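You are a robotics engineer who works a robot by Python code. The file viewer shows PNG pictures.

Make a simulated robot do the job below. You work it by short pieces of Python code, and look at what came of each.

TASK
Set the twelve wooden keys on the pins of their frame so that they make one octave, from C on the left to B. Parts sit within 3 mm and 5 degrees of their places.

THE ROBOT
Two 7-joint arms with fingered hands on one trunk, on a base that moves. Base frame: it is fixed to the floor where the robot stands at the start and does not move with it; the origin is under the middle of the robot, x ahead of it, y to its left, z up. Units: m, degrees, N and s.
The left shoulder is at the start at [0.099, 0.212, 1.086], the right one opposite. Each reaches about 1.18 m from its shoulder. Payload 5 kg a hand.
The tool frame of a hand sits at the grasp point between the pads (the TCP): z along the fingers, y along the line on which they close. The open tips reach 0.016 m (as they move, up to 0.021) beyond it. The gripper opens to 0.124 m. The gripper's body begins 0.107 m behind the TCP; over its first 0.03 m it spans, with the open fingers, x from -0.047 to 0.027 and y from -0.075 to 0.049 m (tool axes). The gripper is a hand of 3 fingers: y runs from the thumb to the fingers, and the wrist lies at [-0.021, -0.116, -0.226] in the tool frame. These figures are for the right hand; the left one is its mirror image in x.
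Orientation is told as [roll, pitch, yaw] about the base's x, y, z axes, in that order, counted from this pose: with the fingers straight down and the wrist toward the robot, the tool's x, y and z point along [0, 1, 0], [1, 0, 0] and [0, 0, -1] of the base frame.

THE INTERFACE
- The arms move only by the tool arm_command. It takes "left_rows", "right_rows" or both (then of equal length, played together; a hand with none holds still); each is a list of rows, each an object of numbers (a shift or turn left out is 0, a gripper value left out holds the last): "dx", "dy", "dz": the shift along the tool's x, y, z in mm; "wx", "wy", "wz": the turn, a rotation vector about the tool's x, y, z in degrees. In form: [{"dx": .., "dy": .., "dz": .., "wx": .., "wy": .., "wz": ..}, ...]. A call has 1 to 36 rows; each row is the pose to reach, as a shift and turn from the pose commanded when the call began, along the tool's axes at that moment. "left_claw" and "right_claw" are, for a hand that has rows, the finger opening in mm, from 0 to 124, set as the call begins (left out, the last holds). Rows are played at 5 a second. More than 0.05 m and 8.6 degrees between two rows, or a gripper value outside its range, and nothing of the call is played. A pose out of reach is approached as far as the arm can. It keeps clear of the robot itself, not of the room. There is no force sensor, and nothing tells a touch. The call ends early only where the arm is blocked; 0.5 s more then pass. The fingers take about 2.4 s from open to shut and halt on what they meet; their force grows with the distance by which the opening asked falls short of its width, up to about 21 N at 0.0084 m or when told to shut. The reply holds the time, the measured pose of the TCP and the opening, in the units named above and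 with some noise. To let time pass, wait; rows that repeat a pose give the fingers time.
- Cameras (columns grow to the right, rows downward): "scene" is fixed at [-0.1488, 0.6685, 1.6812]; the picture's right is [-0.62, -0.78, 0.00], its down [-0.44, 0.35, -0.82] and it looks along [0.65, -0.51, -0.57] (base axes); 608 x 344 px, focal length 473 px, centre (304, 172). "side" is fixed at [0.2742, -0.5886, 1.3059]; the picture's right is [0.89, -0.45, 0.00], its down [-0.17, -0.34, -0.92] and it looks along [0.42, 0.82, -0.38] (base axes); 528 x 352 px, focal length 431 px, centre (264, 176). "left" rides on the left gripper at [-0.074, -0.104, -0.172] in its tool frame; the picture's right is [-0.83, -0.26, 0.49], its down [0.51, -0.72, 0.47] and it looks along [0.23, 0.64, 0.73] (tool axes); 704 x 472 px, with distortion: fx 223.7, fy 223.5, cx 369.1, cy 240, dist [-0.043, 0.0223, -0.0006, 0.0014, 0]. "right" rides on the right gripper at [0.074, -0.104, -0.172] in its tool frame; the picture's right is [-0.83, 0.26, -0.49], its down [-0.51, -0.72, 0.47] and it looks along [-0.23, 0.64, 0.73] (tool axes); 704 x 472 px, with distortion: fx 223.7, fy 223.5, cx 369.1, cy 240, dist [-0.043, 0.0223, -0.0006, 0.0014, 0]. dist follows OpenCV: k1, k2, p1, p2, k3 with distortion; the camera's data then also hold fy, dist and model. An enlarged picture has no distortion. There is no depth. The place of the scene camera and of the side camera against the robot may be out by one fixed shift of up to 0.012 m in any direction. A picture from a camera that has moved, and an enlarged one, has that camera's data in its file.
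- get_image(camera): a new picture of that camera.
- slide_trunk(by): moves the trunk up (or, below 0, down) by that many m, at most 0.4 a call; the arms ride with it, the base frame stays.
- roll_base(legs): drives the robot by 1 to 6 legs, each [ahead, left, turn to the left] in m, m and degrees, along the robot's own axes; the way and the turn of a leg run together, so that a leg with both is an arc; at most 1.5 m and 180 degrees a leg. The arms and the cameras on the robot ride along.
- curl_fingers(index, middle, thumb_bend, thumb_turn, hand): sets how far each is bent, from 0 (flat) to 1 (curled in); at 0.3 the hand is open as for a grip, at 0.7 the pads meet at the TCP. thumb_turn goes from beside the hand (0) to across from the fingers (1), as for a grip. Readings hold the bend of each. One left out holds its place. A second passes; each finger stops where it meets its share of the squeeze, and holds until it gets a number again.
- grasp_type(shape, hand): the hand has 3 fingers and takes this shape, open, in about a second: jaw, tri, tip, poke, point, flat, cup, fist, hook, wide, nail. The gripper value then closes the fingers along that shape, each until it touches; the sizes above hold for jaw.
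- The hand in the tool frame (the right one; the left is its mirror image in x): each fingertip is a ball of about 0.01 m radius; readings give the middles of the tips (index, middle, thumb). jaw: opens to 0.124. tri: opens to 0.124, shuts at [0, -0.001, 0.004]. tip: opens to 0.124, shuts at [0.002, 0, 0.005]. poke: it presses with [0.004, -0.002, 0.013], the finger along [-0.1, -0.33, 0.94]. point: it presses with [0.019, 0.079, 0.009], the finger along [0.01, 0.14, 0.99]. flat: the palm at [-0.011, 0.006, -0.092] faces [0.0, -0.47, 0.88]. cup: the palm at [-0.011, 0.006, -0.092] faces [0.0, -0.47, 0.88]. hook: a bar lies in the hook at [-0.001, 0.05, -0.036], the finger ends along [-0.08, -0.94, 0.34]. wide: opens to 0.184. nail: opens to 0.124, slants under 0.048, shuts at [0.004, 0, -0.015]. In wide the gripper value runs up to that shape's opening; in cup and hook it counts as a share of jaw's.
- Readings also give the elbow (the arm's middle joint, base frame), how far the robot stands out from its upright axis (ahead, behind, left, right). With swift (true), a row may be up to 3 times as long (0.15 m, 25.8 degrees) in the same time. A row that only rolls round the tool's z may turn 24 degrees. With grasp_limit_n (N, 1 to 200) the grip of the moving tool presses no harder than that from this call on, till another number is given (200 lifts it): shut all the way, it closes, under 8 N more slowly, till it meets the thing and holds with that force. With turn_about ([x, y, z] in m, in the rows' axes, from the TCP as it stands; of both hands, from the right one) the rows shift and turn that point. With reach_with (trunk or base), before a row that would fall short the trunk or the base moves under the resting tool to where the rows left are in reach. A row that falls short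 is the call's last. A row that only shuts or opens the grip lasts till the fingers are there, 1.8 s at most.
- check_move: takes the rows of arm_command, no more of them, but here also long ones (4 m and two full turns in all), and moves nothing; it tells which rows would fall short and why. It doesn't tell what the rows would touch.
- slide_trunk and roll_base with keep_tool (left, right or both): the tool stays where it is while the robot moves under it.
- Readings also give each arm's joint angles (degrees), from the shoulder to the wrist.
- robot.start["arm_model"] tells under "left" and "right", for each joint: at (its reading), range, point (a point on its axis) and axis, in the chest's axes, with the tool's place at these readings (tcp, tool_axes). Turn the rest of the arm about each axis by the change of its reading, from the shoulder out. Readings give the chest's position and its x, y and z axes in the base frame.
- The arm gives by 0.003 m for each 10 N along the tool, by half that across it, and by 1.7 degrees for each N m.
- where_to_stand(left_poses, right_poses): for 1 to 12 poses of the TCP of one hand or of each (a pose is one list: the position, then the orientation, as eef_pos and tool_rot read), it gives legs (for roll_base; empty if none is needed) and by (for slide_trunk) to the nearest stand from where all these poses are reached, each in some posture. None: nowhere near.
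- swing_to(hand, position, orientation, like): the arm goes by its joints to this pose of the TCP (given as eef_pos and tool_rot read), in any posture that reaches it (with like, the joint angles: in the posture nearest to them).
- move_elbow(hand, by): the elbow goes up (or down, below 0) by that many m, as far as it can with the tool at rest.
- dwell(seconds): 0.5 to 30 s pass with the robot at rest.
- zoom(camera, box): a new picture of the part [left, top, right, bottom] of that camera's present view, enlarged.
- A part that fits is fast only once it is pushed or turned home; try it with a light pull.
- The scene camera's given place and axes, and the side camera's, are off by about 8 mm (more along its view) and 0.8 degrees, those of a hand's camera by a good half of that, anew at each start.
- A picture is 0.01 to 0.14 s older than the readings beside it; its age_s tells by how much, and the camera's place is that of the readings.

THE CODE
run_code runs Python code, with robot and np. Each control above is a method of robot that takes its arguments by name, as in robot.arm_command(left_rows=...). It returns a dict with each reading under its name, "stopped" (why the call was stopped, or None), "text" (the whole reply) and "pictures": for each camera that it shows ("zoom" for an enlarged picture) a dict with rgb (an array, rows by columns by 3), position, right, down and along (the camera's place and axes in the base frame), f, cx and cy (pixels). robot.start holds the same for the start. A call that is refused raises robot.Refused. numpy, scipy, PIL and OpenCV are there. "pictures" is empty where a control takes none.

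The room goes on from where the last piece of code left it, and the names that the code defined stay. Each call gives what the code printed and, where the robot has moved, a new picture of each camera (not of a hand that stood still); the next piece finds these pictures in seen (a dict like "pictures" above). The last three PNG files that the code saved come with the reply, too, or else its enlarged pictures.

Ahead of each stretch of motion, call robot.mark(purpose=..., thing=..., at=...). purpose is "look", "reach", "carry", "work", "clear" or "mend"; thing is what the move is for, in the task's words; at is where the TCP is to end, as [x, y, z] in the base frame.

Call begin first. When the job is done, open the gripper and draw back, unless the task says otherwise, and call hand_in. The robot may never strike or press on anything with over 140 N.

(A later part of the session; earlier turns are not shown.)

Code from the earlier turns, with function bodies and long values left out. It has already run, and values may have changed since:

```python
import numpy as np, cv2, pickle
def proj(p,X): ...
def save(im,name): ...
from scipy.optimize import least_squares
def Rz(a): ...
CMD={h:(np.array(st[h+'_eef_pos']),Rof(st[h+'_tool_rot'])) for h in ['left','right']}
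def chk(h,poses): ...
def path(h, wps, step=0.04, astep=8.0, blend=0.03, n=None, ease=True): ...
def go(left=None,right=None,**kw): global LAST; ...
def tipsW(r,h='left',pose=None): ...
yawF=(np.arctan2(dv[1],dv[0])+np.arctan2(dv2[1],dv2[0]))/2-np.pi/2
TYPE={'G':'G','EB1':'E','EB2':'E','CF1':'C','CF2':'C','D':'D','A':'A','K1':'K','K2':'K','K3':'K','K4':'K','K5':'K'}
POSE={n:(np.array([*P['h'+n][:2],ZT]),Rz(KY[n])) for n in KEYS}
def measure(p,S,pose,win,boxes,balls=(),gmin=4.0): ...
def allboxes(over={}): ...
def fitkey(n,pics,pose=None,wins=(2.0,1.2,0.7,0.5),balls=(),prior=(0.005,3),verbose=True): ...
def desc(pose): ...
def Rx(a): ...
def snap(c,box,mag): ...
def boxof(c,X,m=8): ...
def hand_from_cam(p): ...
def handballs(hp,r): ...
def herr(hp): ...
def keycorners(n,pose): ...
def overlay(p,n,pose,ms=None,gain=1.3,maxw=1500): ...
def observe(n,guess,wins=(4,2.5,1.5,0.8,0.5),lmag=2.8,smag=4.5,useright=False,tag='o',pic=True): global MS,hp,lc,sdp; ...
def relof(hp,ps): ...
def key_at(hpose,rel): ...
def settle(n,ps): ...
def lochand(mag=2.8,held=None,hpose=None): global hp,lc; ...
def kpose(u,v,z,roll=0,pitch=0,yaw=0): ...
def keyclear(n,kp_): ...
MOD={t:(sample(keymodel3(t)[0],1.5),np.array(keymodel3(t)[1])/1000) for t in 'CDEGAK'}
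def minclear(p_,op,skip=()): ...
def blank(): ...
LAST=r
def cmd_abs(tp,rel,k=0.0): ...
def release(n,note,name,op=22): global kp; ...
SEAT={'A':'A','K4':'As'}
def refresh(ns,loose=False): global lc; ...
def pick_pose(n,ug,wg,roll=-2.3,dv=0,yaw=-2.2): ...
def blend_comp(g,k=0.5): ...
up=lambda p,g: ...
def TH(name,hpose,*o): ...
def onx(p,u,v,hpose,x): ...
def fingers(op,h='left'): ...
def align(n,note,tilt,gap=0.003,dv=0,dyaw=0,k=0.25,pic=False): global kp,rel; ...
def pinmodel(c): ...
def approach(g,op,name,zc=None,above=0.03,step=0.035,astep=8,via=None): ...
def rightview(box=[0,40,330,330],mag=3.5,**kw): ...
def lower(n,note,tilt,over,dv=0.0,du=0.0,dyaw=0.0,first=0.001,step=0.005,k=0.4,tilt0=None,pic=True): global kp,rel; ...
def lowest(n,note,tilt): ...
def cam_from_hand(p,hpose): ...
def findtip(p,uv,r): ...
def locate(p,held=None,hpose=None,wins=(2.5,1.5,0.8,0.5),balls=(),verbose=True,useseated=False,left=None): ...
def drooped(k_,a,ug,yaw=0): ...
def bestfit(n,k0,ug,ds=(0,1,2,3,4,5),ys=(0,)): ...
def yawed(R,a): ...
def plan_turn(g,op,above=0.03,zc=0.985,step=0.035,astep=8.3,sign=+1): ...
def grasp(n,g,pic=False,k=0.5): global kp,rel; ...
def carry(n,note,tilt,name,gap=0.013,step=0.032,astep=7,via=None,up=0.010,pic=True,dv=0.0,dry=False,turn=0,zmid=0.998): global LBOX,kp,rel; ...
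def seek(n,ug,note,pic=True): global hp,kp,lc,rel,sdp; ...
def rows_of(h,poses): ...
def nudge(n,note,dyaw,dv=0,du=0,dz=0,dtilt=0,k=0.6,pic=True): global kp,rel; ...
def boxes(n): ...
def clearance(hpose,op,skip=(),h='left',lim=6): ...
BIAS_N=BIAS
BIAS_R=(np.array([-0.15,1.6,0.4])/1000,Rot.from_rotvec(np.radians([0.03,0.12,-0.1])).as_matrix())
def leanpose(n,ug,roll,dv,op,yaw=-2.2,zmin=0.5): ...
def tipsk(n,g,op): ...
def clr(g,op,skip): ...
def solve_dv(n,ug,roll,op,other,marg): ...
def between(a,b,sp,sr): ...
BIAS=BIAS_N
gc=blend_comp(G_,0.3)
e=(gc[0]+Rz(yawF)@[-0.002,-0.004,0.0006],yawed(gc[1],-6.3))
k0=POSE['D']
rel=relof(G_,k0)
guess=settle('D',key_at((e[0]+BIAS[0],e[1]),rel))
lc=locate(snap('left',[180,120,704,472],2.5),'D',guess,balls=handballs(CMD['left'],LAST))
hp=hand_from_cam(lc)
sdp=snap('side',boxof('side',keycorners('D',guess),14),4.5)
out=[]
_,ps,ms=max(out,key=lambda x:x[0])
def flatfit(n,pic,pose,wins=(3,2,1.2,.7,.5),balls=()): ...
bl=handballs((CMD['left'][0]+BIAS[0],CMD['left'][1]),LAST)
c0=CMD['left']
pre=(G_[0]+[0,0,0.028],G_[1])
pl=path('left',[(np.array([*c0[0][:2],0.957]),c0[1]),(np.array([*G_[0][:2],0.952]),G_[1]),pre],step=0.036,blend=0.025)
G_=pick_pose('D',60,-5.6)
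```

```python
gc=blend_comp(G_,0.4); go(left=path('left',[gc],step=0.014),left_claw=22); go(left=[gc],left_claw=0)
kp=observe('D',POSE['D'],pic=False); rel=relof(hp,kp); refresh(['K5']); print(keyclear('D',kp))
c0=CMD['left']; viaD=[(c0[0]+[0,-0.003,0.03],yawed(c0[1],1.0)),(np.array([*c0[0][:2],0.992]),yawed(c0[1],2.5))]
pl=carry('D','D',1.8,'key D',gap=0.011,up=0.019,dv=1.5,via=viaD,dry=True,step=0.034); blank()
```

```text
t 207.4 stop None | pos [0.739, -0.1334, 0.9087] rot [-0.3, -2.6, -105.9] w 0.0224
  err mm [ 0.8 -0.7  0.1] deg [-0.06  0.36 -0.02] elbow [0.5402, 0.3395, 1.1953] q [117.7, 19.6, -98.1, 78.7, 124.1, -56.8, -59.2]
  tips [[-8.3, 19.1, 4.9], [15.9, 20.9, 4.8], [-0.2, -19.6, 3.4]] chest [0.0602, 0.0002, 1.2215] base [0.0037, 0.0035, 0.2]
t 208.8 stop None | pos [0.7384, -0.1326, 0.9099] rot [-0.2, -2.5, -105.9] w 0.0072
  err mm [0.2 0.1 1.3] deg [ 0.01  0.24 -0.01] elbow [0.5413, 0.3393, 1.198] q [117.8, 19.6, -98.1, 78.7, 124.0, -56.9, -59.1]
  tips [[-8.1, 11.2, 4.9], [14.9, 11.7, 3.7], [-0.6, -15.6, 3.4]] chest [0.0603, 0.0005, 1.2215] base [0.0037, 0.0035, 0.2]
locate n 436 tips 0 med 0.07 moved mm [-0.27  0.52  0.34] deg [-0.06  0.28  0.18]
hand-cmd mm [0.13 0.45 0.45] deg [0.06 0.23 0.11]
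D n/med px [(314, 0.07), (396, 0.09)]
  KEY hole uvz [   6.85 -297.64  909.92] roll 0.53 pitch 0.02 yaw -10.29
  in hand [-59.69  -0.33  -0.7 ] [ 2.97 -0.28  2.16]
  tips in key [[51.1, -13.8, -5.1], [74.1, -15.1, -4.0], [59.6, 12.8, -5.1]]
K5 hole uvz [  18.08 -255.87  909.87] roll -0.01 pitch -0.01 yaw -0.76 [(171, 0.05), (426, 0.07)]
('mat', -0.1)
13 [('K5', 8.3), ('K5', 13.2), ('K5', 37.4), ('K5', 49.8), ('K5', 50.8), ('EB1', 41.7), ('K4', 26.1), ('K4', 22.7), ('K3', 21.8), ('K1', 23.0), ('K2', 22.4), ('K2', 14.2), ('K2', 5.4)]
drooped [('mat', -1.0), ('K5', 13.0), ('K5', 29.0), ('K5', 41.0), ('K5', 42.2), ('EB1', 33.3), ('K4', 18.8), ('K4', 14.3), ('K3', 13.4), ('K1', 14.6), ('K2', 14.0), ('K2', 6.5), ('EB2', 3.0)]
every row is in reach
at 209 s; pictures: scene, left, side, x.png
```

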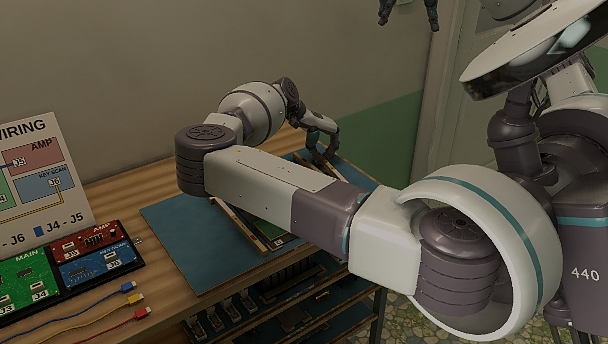

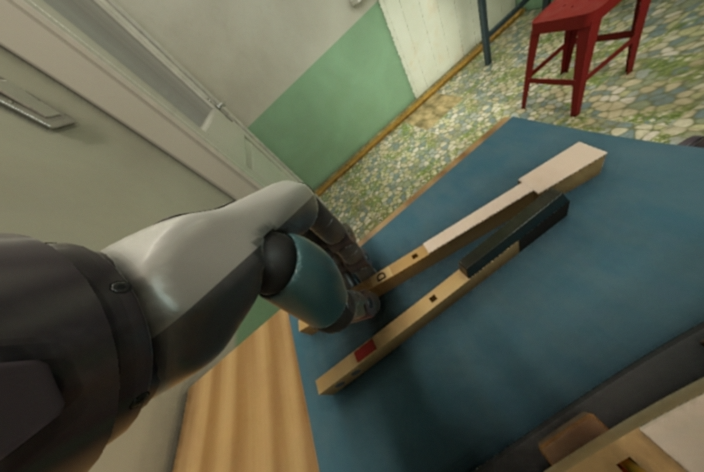

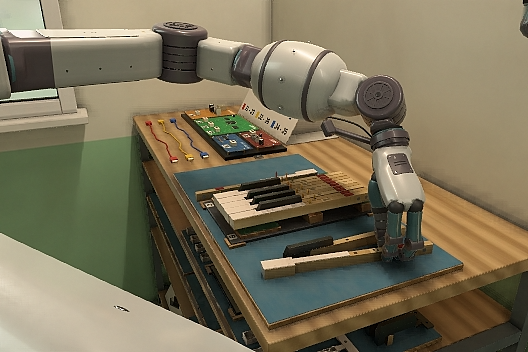

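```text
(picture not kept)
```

```python
carry('D','D',1.8,'key D',gap=0.011,up=0.019,dv=1.0,via=viaD,step=0.034)
```

```text
13 [('K5', 8.3), ('K5', 13.2), ('K5', 37.3), ('K5', 49.8), ('K5', 50.7), ('EB1', 41.8), ('K4', 26.2), ('K4', 22.7), ('K3', 21.8), ('K1', 23.0), ('K2', 22.4), ('K2', 14.0), ('K2', 5.0)]
drooped [('mat', -1.0), ('K5', 13.0), ('K5', 28.9), ('K5', 41.0), ('K5', 42.1), ('EB1', 33.4), ('K4', 19.0), ('K4', 14.3), ('K3', 13.4), ('K1', 14.6), ('K2', 14.0), ('K2', 6.2), ('EB2', 2.6)]
every row is in reach
t 211.9 stop None | pos [0.7495, 0.1468, 0.9772] rot [1.4, -3.2, -95.8] w 0.0063
  err mm [ 0.8 -1.2 -0.6] deg [-0.15  0.22 -0.3 ] elbow [0.4249, 0.5416, 1.2321] q [124.2, 47.7, -98.0, 90.1, 127.9, -62.7, -64.1]
  tips [[-8.6, 11.2, 5.1], [14.9, 11.7, 3.7], [-0.6, -15.6, 3.4]] chest [0.0614, 0.0001, 1.217] base [0.0037, 0.0034, 0.2]
0 0 461 hole uvz [ -2.1  -29.29 975.05] roll -0.40 pitch -2.08 yaw 1.52
1 0 662 hole uvz [ -0.59 -27.55 974.28] roll 0.56 pitch -3.36 yaw -1.18
2 0 663 hole uvz [ -0.59 -27.55 974.28] roll 0.56 pitch -3.36 yaw -1.18
3 0 664 hole uvz [ -0.59 -27.55 974.28] roll 0.56 pitch -3.36 yaw -1.18
4 0 245 hole uvz [ -0.88 -30.25 970.73] roll 2.89 pitch -5.08 yaw -0.23
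locate n 1321 tips 12 med 0.17 moved mm [0.01 0.31 0.18] deg [-0.02 -0.07 -0.1 ]
hand-cmd mm [-0.14 -0.88 -0.52] deg [-0.09  0.06 -0.18]
D n/med px [(335, 0.18), (428, 0.08)]
  KEY hole uvz [ -0.59 -27.56 974.26] roll 0.58 pitch -3.36 yaw -1.18
  in hand [-59.82  -1.49   1.33] [ 3.74 -1.86  0.99]
  tips in key [[50.8, -13.9, -4.5], [74.4, -14.8, -3.8], [59.4, 12.8, -4.8]]
  hole bottom-pin [0.57 1.24 8.5 ] hole top-pin [-0.55  1.07 27.46] front slot-pin [ 0.82  3.97 21.78] over seat 36.86
at 212 s; pictures: scene, left, side, o_l.png, o_s.png
```

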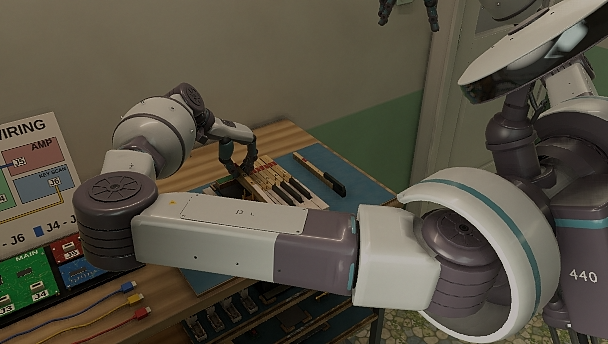

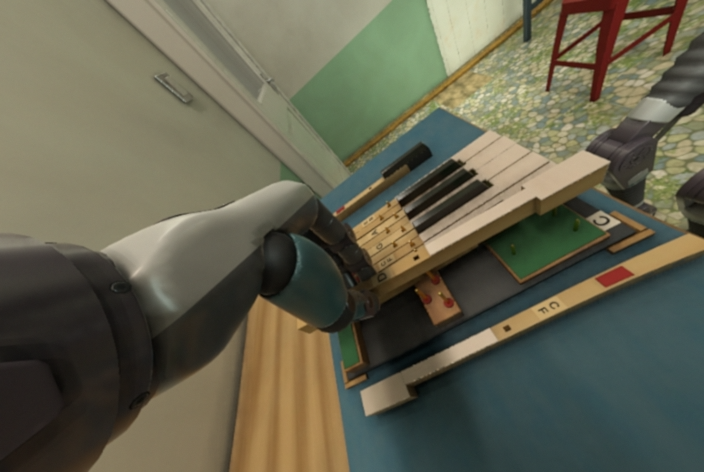

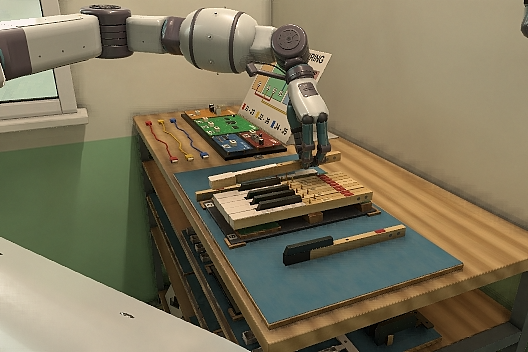

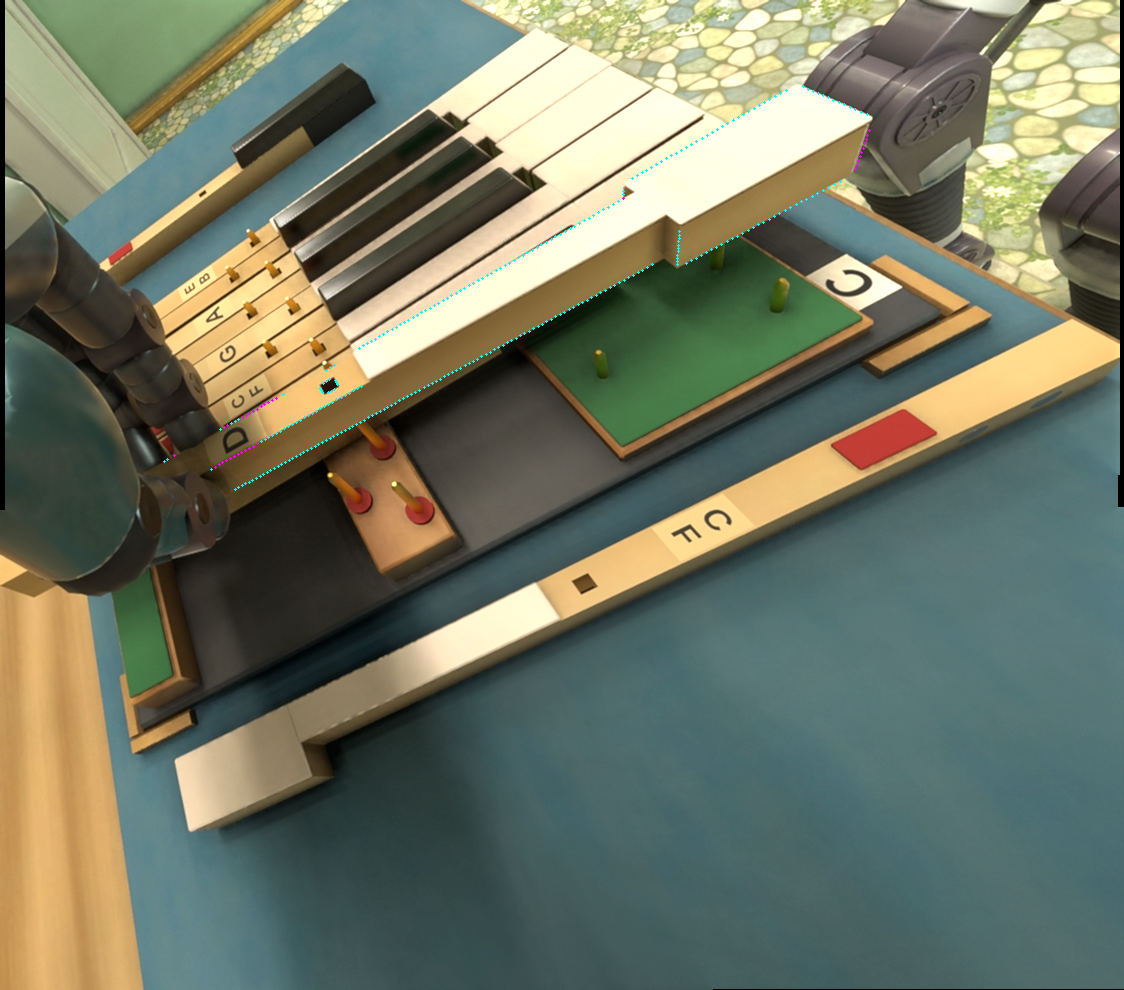

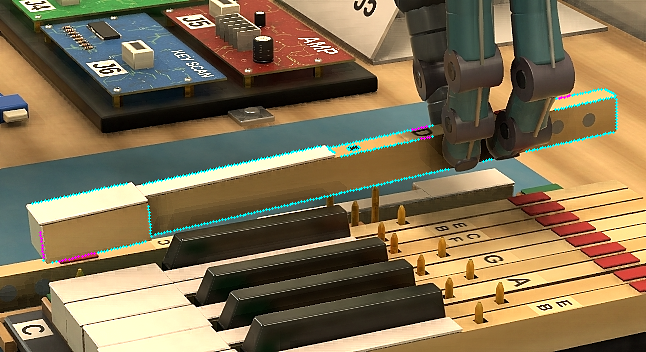

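```python
align('D','D',3.2,dv=0.2,dyaw=-0.05,k=0.3); ov=lowest('D','D',5.1)
```

```text
t 212.8 stop None | pos [0.7492, 0.1471, 0.972] rot [1.2, -3.6, -94.7] w 0.0063
  err mm [ 0.9 -0.5  0.1] deg [ 0.18  0.18 -0.23] elbow [0.4228, 0.5451, 1.2279] q [123.6, 48.0, -97.9, 90.3, 127.7, -61.9, -63.5]
  tips [[-8.6, 11.2, 5.1], [14.9, 11.7, 3.7], [-0.6, -15.6, 3.4]] chest [0.0612, 0.0004, 1.217] base [0.0037, 0.0035, 0.2]
locate n 1335 tips 12 med 0.17 moved mm [-0.14  0.12  0.01] deg [-0.03 -0.04 -0.01]
hand-cmd mm [-0.56  0.35  0.21] deg [ 0.22  0.06 -0.21]
D n/med px [(338, 0.18), (377, 0.09)]
  KEY hole uvz [ -1.49 -27.88 969.27] roll 0.23 pitch -3.12 yaw -0.16
  in hand [-59.8   -1.48   1.34] [ 3.81 -1.88  1.  ]
  tips in key [[50.8, -13.9, -4.5], [74.3, -14.8, -3.8], [59.3, 12.8, -4.9]]
  hole bottom-pin [-0.41  0.82  3.5 ] hole top-pin [-1.44  0.75 22.47] front slot-pin [-0.21  1.19 17.32] over seat 31.87
lowest 13.25 front pin engaged 5.9
at 213 s; pictures: scene, left, side, x.png
```

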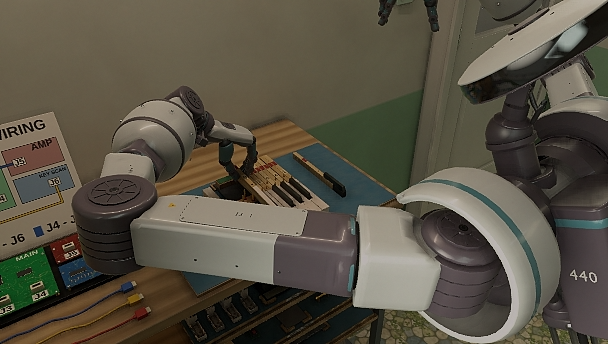

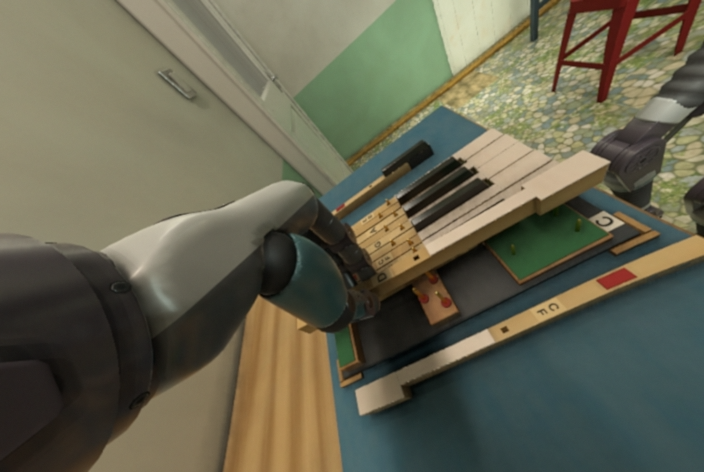

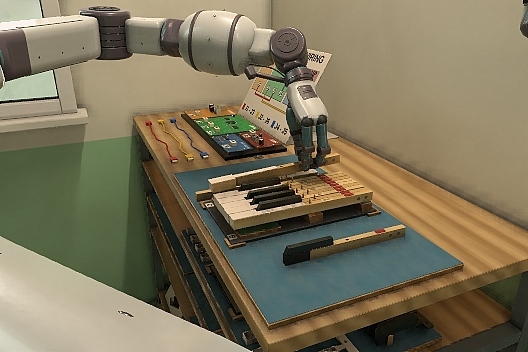

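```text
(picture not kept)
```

```python
lower('D','D',5.0,ov+0.3,dv=0.1,du=0.15,dyaw=0.0,tilt0=3.15,k=0.45,first=0.0006)
```

```text
t 214.2 stop None | pos [0.7483, 0.1478, 0.9564] rot [3.0, -4.1, -94.3] w 0.0064
  err mm [-0.1  0.6  0.8] deg [-0.18  0.22  0.22] elbow [0.4203, 0.5456, 1.2154] q [122.0, 48.8, -97.5, 91.6, 126.2, -59.1, -64.1]
  tips [[-8.6, 11.2, 5.1], [14.5, 10.6, 4.7], [-1.1, -16.2, 3.5]] chest [0.0613, 0.0004, 1.217] base [0.0037, 0.0035, 0.2]
locate n 1319 tips 13 med 0.16 moved mm [-0.26  0.36  0.25] deg [-0.02 -0.13 -0.08]
hand-cmd mm [-0.27  0.13  0.16] deg [-0.1   0.16  0.18]
D n/med px [(329, 0.2), (288, 0.09)]
  KEY hole uvz [ -1.15 -28.92 951.97] roll 0.48 pitch -4.16 yaw 0.16
  in hand [-59.91  -1.53   0.5 ] [ 4.55 -1.17  0.87]
  tips in key [[51.0, -13.9, -4.6], [74.1, -13.7, -4.6], [59.0, 13.4, -5.3]]
  hole bottom-pin [  0.27  -0.12 -13.77] hole top-pin [-1.1  -0.29  5.18] front slot-pin [ 0.62 -0.49 -2.35] over seat 14.57
  finger clearance {'K2': [0.4, 1.2, 13.4], 'EB2': [1.7, 4.9, 25.7]}
at 214 s; pictures: scene, left, side, o_l.png, o_s.png
```

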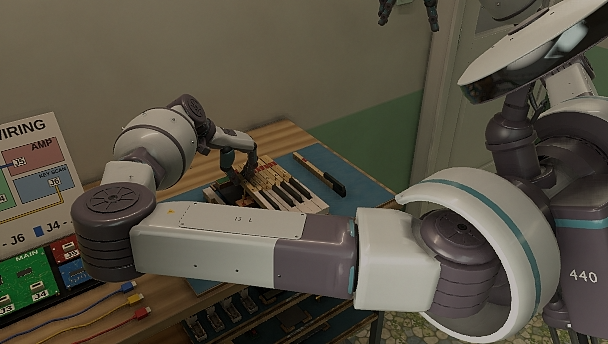

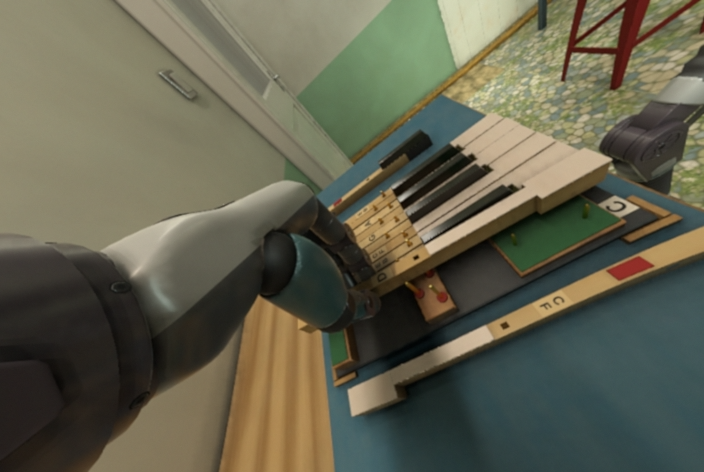

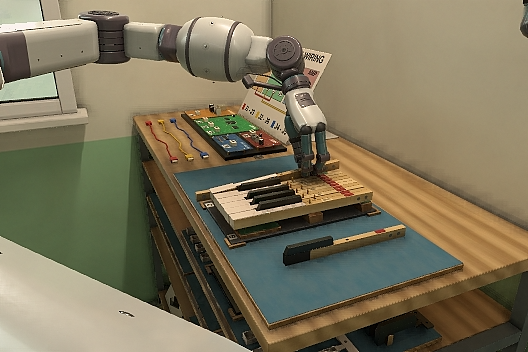

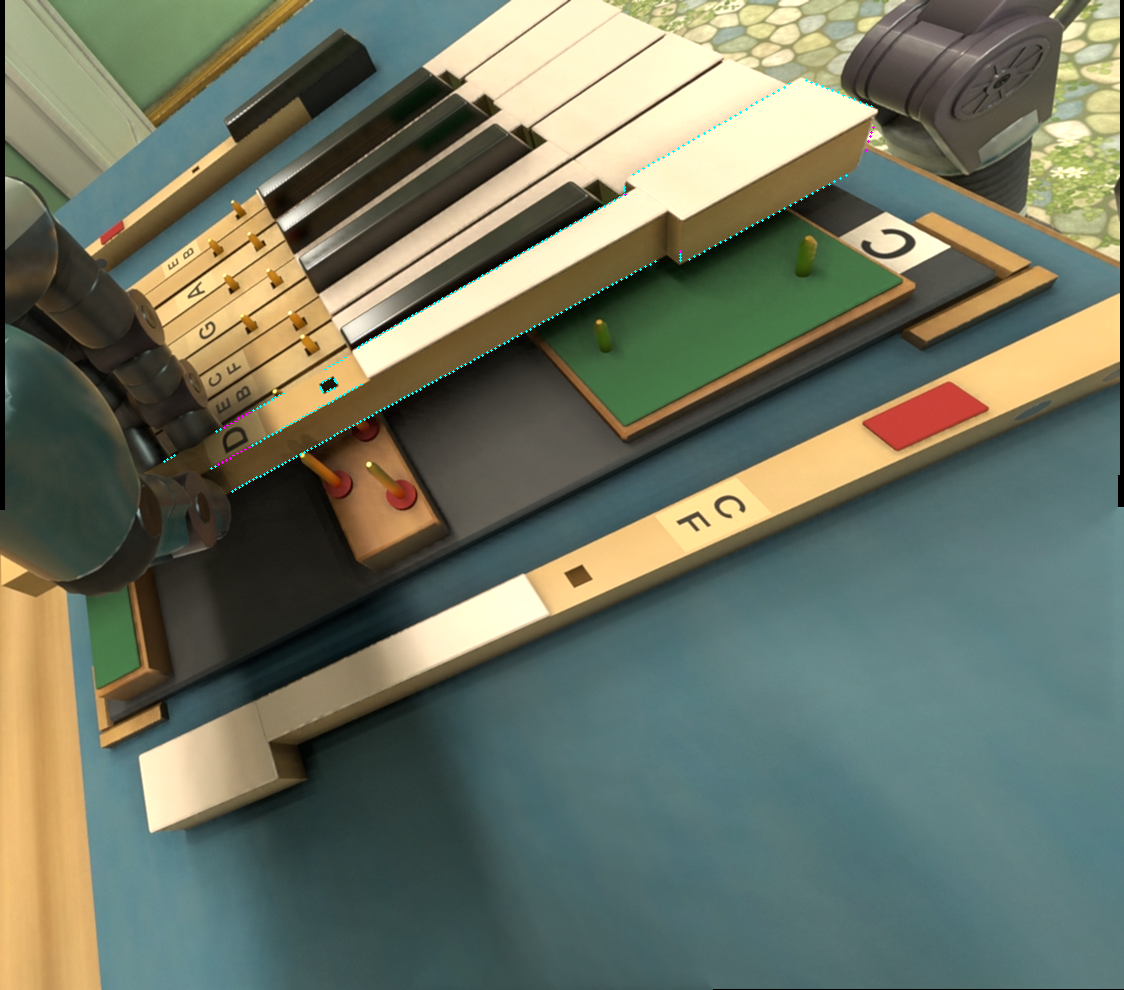

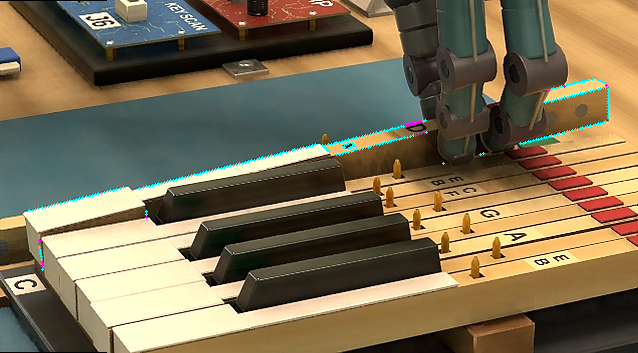

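```python
release('D','D','key D'); SEAT['D']='D'; refresh(['K2','EB2','CF2','K5'])
```

```text
t 215.7 stop None | pos [0.7482, 0.1476, 0.9567] rot [3.0, -4.1, -94.3] w 0.0216
  err mm [-0.2  0.4  1.1] deg [-0.18  0.22  0.22] elbow [0.4204, 0.5496, 1.2152] q [122.0, 48.9, -97.5, 91.6, 126.3, -59.1, -64.1]
  tips [[-8.4, 21.1, 5.6], [15.2, 20.1, 5.3], [-0.1, -21.9, 3.0]] chest [0.0612, 0.0003, 1.217] base [0.0037, 0.0035, 0.2]
locate n 1318 tips 14 med 0.16 moved mm [-0.43  0.13  0.36] deg [ 0.05 -0.16 -0.04]
hand-cmd mm [-0.42  0.06  0.47] deg [-0.16  0.13  0.23]
D n/med px [(360, 0.14), (176, 0.61)]
  KEY hole uvz [  0.75 -29.37 937.4 ] roll 1.62 pitch 0.10 yaw -0.07
  in hand [-58.68  -2.29  15.41] [5.74 3.13 0.9 ]
  tips in key [[49.3, -22.8, 14.9], [72.9, -22.0, 16.4], [58.1, 20.1, 13.7]]
  hole bottom-pin [  0.76  -0.2  -28.38] hole top-pin [ 0.79 -0.74 -9.39] front slot-pin [ 0.76 -0.04 -7.09] over seat 0.0
K2 hole uvz [ 18.71 -43.   937.74] roll -1.19 pitch -0.05 yaw -0.17 [(183, 0.1), (122, 0.18)]
EB2 hole uvz [  0.54 -57.04 937.78] roll -0.69 pitch -0.00 yaw 0.09 [(329, 0.19), (197, 0.07)]
CF2 hole uvz [-31.8   41.71 910.02] roll 1.41 pitch 0.11 yaw 179.91 [(219, 0.31), (498, 0.24)]
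K5 hole uvz [  18.13 -255.8   909.85] roll -0.41 pitch 0.00 yaw -0.78 [(432, 0.06), (314, 0.15)]
at 216 s; pictures: scene, left, side, o_l.png, o_s.png
```

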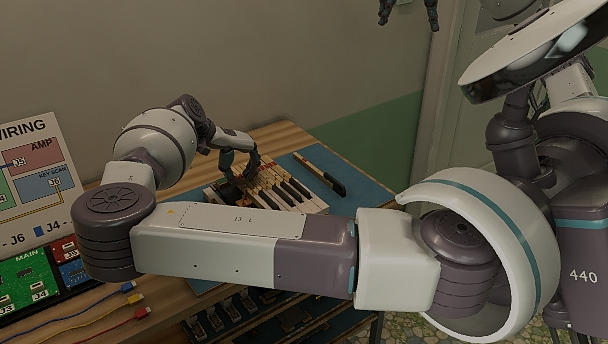

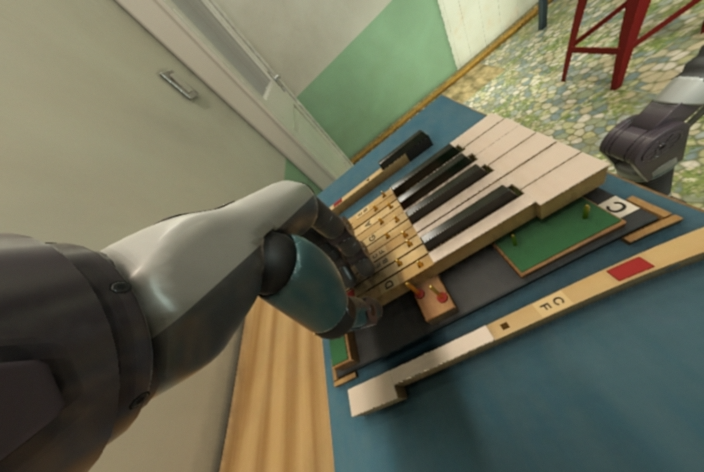

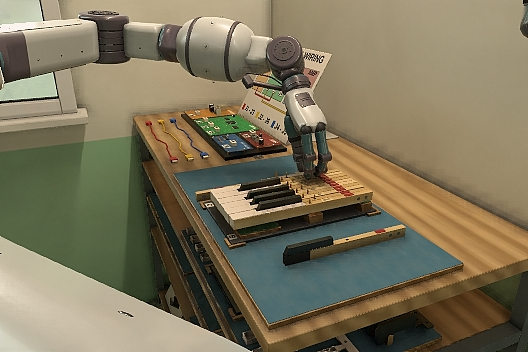

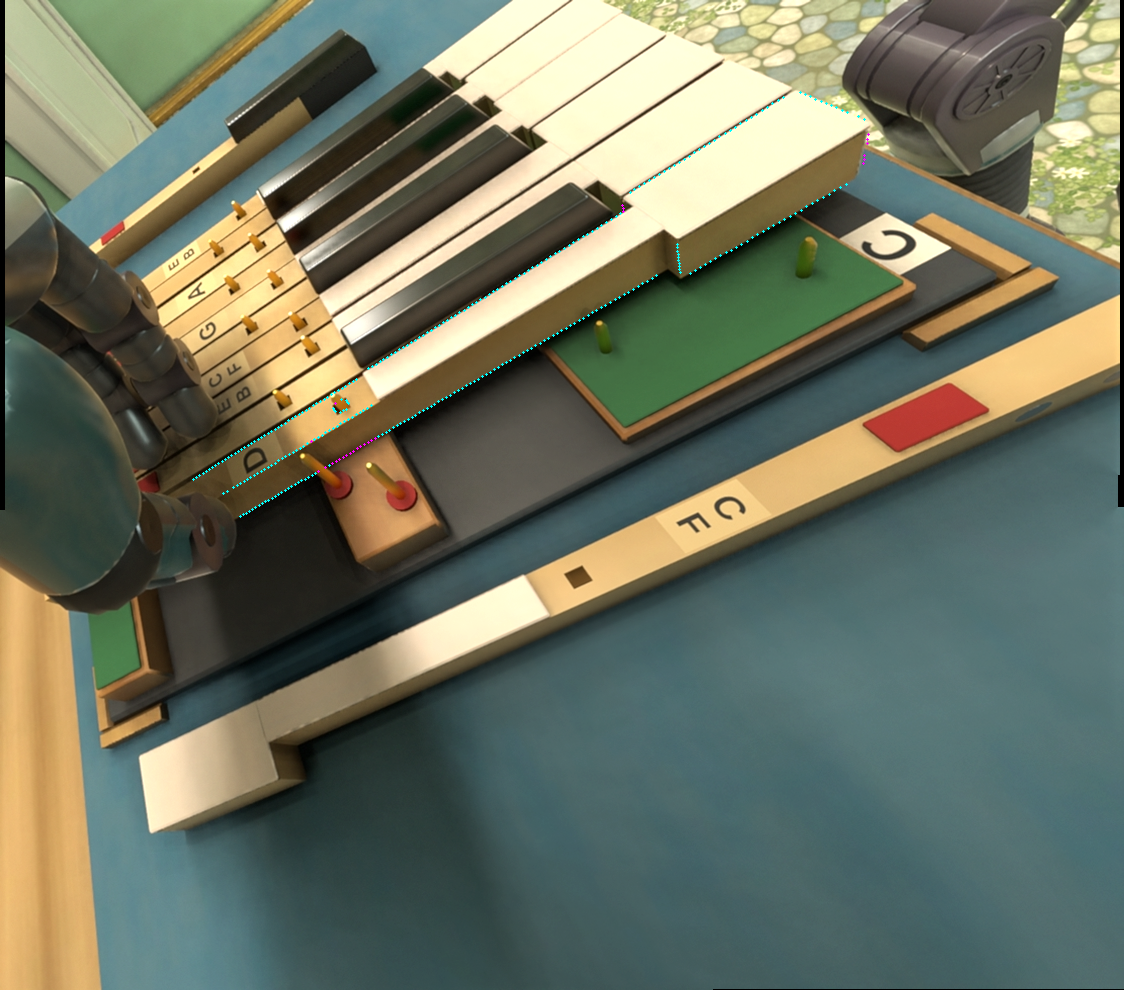

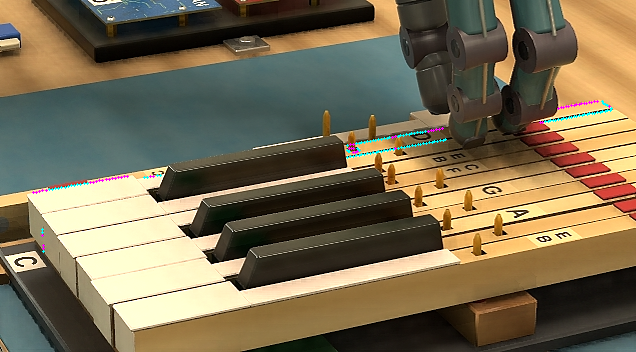

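```python
POSE['CF2']=kpose(-31.75,41.64,909.87,yaw=179.86)
G_=leanpose('CF2',60,0.3,-0.1,17,zmin=0.2); print(tipsk('CF2',G_,17).tolist(),clearance(G_,17,lim=8))
gb=(G_[0]-BIAS_R[0],BIAS_R[1].T@G_[1])
pl=plan_turn(gb,17,above=0.026,zc=0.988); mc=[minclear(p_,17) for p_ in pl]; print(len(pl),mc)
t=chk('left',pl+[gb])['text'].split('\n')[0]; print(t)
if 'every' in t and min(x[1] for x in mc)>3:
    robot.mark(purpose='reach',thing='key C',at=G_[0].round(4).tolist())
    go(left=pl,left_claw=17); LBOX=[240,120,704,472]; BIAS=BIAS_R; lochand(); refresh(['CF2']); BIAS=BIAS_N; save(lc['rgb'],'l.png')
    print('tips in key',((tipsW(LAST,pose=hp)-POSE['CF2'][0])@POSE['CF2'][1]*1000).round(1).tolist())
```

```text
[[50.7, -18.6, -5.6], [74.8, -19.7, -5.3], [59.5, 17.2, -4.2]] {'CF2': [2.3, 3.5, 0.4], 'frame': [35.3, 36.5, 0.0], 'mat': [0.4, 0.2, 1.9]}
24 [('K2', 9.2), ('K2', 25.0), ('pins', 32.5), ('pins', 26.9), ('pins', 24.5), ('pins', 25.7), ('pins', 23.8), ('pins', 24.6), ('pins', 27.2), ('pins', 26.6), ('pins', 27.8), ('pins', 27.3), ('pins', 25.2), ('pins', 25.3), ('pins', 28.7), ('pins', 34.9), ('D', 38.3), ('D', 38.4), ('D', 39.1), ('D', 40.3), ('D', 41.4), ('D', 37.6), ('CF2', 20.3), ('CF2', 12.3)]
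every row is in reach
t 220.9 stop None | pos [0.6017, 0.2287, 0.935] rot [-0.2, 0.1, 84.3] w 0.0181
  err mm [-0.9 -0.3 -0. ] deg [ 0.21 -0.1  -0.13] elbow [0.435, 0.5172, 1.2981] q [135.5, 43.3, -115.8, 123.0, 80.3, -106.5, 161.3]
  tips [[-8.7, 17.3, 4.4], [14.5, 19.0, 5.3], [0.0, -18.4, 2.7]] chest [0.0599, 0.0004, 1.2207] base [0.0037, 0.0035, 0.2]
locate n 750 tips 10 med 0.15 moved mm [-0.22  0.08  0.18] deg [-0.03 -0.06 -0.03]
hand-cmd mm [ 0.46  2.03 -0.29] deg [ 0.1  -0.17 -0.19]
CF2 hole uvz [-31.75  41.63 909.85] roll -0.06 pitch 0.07 yaw 179.85 [(245, 0.33), (367, 0.08)]
tips in key [[50.0, -19.0, 20.4], [73.1, -21.6, 19.4], [60.1, 16.3, 22.2]]
at 221 s; pictures: scene, left, side, l.png
```

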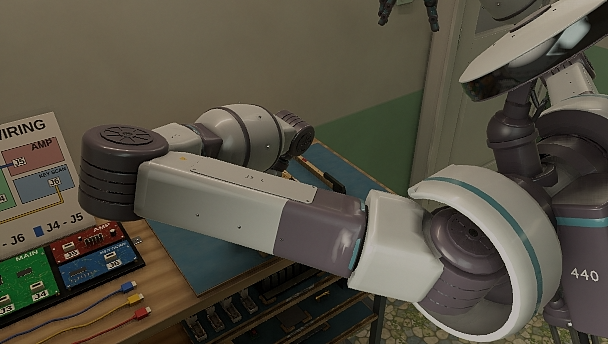

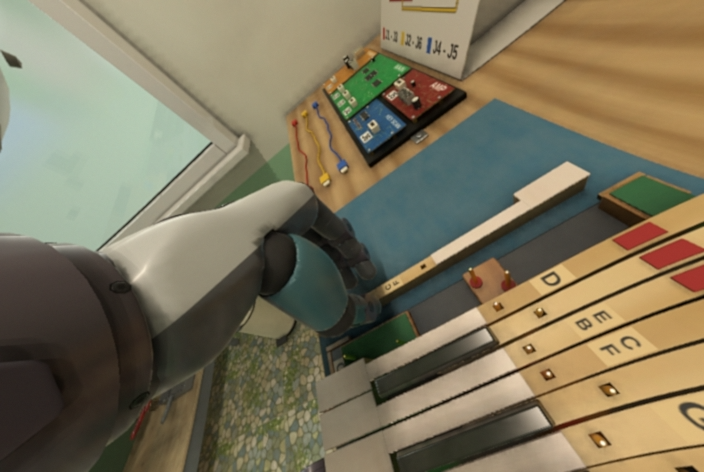

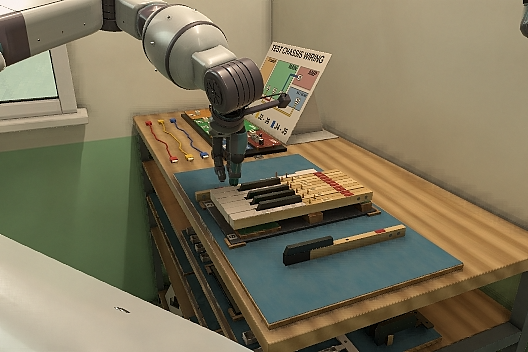

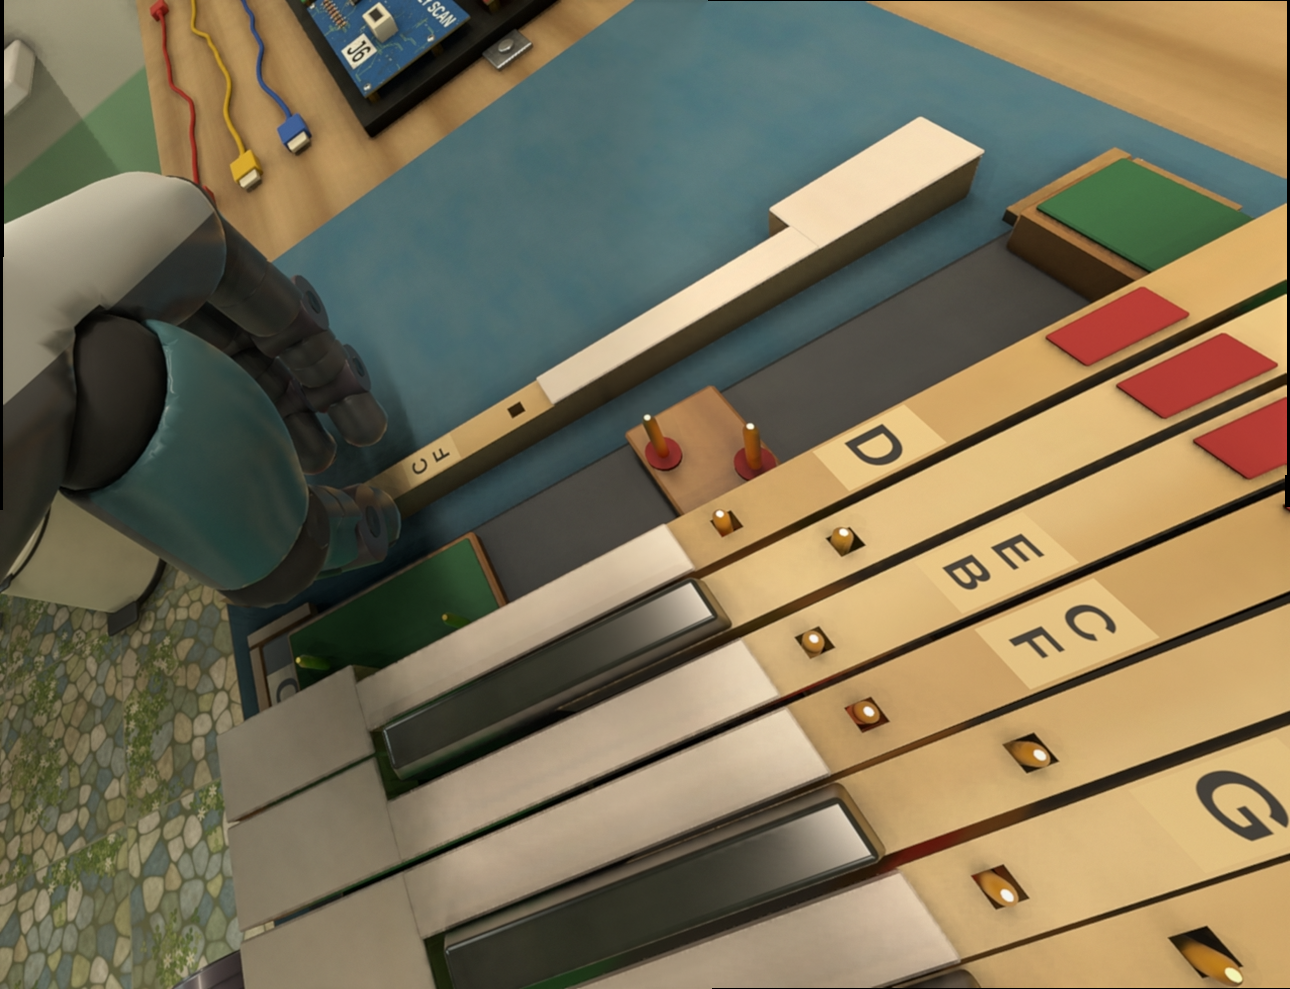

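```python
BIAS=BIAS_R
G_=leanpose('CF2',60,-0.4,0.1,17,zmin=0.1); print(tipsk('CF2',G_,17).tolist(),clearance(G_,17,lim=8))
gc=blend_comp(G_,0.5); go(left=path('left',[gc],step=0.009))
kp=observe('CF2',POSE['CF2'],pic=True); BIAS=BIAS_N
```

```text
[[50.7, -18.4, -5.7], [74.8, -19.5, -5.4], [59.5, 17.4, -4.8]] {'CF2': [2.1, 3.3, 0.6], 'frame': [35.1, 36.3, -0.5], 'mat': [0.3, 0.1, 1.3]}
t 222.2 stop None | pos [0.6022, 0.2284, 0.91] rot [0.2, -0.1, 84.7] w 0.0168
  err mm [-0.  -0.1  0.9] deg [-0.21  0.2   0.24] elbow [0.446, 0.51, 1.2885] q [133.5, 42.3, -117.3, 122.0, 78.9, -105.1, 162.4]
  tips [[-8.7, 17.3, 4.4], [14.5, 19.0, 5.3], [0.3, -17.9, 2.7]] chest [0.0594, -0.0002, 1.2239] base [0.0036, 0.0035, 0.2]
locate n 348 tips 10 med 0.23 moved mm [-0.08  0.39  0.33] deg [-0.17 -0.02  0.01]
hand-cmd mm [0.28 1.74 1.27] deg [-0.18  0.13  0.23]
CF2 n/med px [(370, 0.08), (234, 0.24)]
  KEY hole uvz [-31.72  41.74 909.82] roll -0.20 pitch 0.05 yaw 179.91
  in hand [-59.86   0.71   0.38] [-0.05  0.18  1.89]
  tips in key [[50.6, -18.3, -3.9], [73.7, -20.7, -4.7], [60.7, 16.6, -2.1]]
at 222 s; pictures: scene, left, side, o_l.png, o_s.png
```

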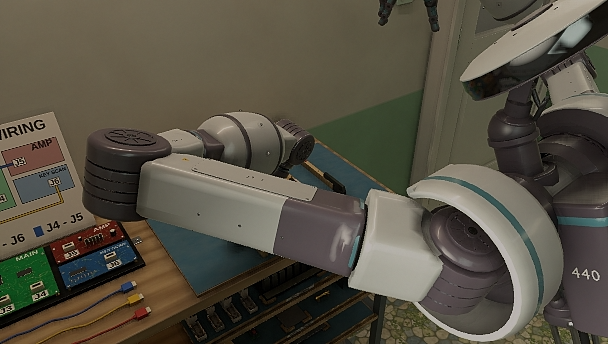

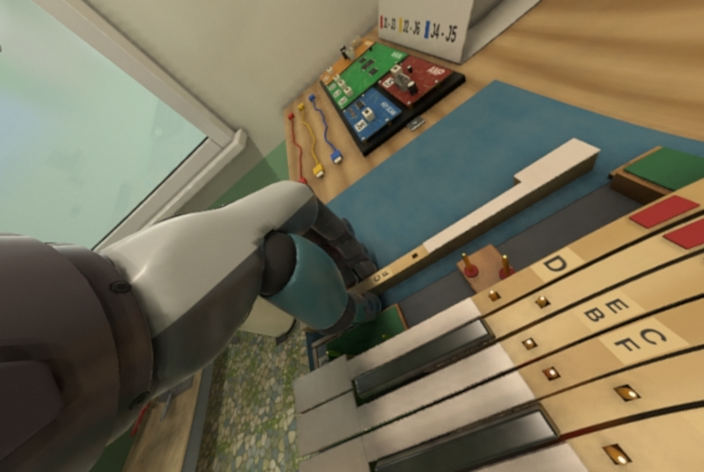

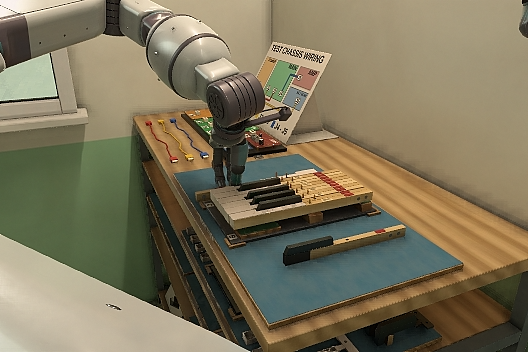

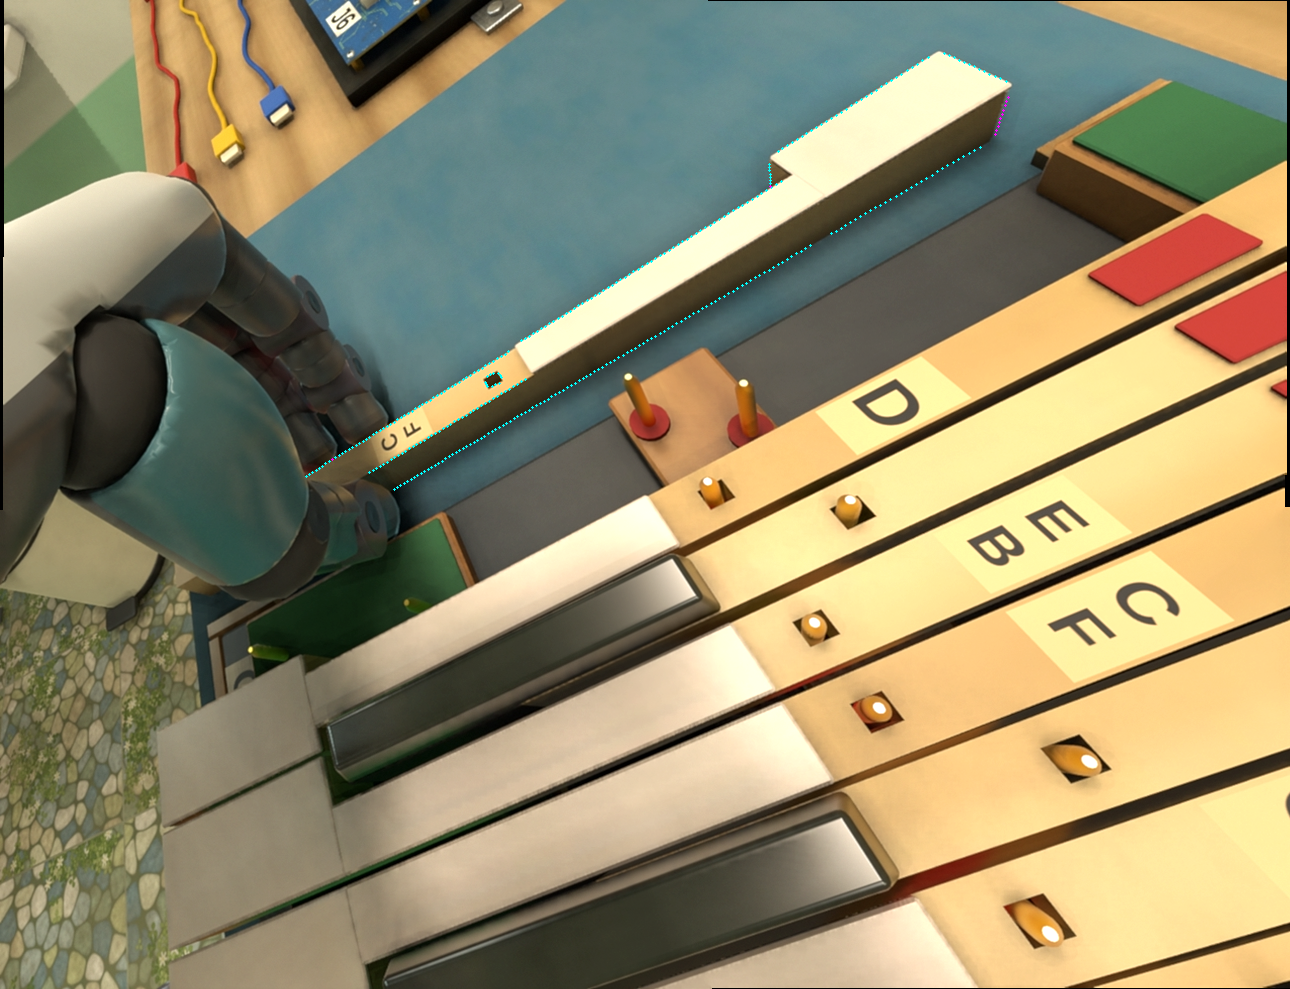

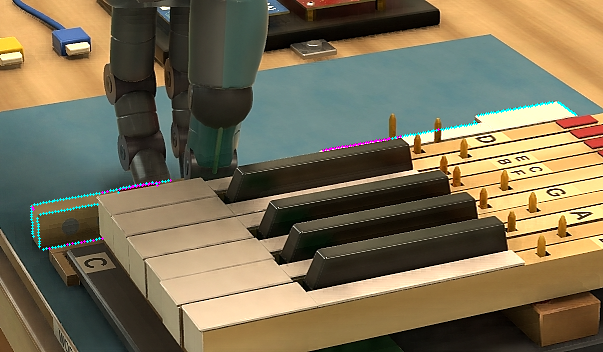

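```python
c0=CMD['left']; k_=POSE['CF2']; piv=k_[0]+k_[1]@[0.06,-0.019,-0.005]
dR=k_[1]@Rx(-1.6)@k_[1].T; e=(piv+dR@(c0[0]-piv)+[0,0,-0.0006],dR@c0[1])
print(tipsk('CF2',(hp[0]+e[0]-c0[0],dR@hp[1]),17).tolist(),clearance((hp[0]+e[0]-c0[0],dR@hp[1]),17,lim=4))
go(left=[e]); go(left=[e],left_claw=0)
BIAS=BIAS_R; kp=observe('CF2',POSE['CF2'],pic=True); BIAS=BIAS_N; rel=relof(hp,kp)
```

```text
[[50.7, -18.4, -5.3], [74.8, -19.3, -4.9], [59.2, 17.5, -5.2]] {'CF2': [2.1, 3.1, 0.7], 'frame': [35.2, 36.2, -0.9], 'mat': [0.8, 0.6, 0.8]}
t 222.9 stop None | pos [0.6025, 0.2285, 0.9101] rot [0.2, -1.9, 84.5] w 0.0162
  err mm [0.3 0.1 2.2] deg [-0.02  0.13  0.05] elbow [0.4527, 0.5034, 1.2891] q [133.4, 41.3, -117.7, 121.9, 78.5, -106.3, 162.9]
  tips [[-8.7, 17.3, 4.4], [14.5, 19.0, 5.3], [0.3, -17.9, 2.7]] chest [0.0597, -0.0005, 1.2238] base [0.0037, 0.0035, 0.2]
t 223.8 stop None | pos [0.6021, 0.2279, 0.9076] rot [0.3, -2.0, 84.4] w 0.0108
  err mm [-0.1 -0.5 -0.3] deg [ 0.09  0.22 -0.05] elbow [0.4495, 0.5009, 1.288] q [133.3, 41.1, -117.8, 121.9, 78.5, -106.3, 163.1]
  tips [[-8.6, 14.3, 5.5], [16.6, 14.3, 5.3], [0.1, -14.4, 2.8]] chest [0.0599, -0.0006, 1.2238] base [0.0037, 0.0035, 0.2]
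locate n 350 tips 10 med 0.24 moved mm [-0.17 -0.24  0.08] deg [ 0.08 -0.07  0.04]
hand-cmd mm [0.29 0.96 0.5 ] deg [ 0.14  0.14 -0.09]
CF2 n/med px [(350, 0.07), (227, 0.26)]
  KEY hole uvz [-31.82  41.68 909.83] roll -0.06 pitch 0.06 yaw 179.97
  in hand [-59.65   1.93  -1.59] [2.   0.2  2.28]
  tips in key [[50.5, -14.6, -6.4], [75.7, -15.6, -6.1], [60.4, 13.8, -4.7]]
at 224 s; pictures: scene, left, side, o_l.png, o_s.png
```

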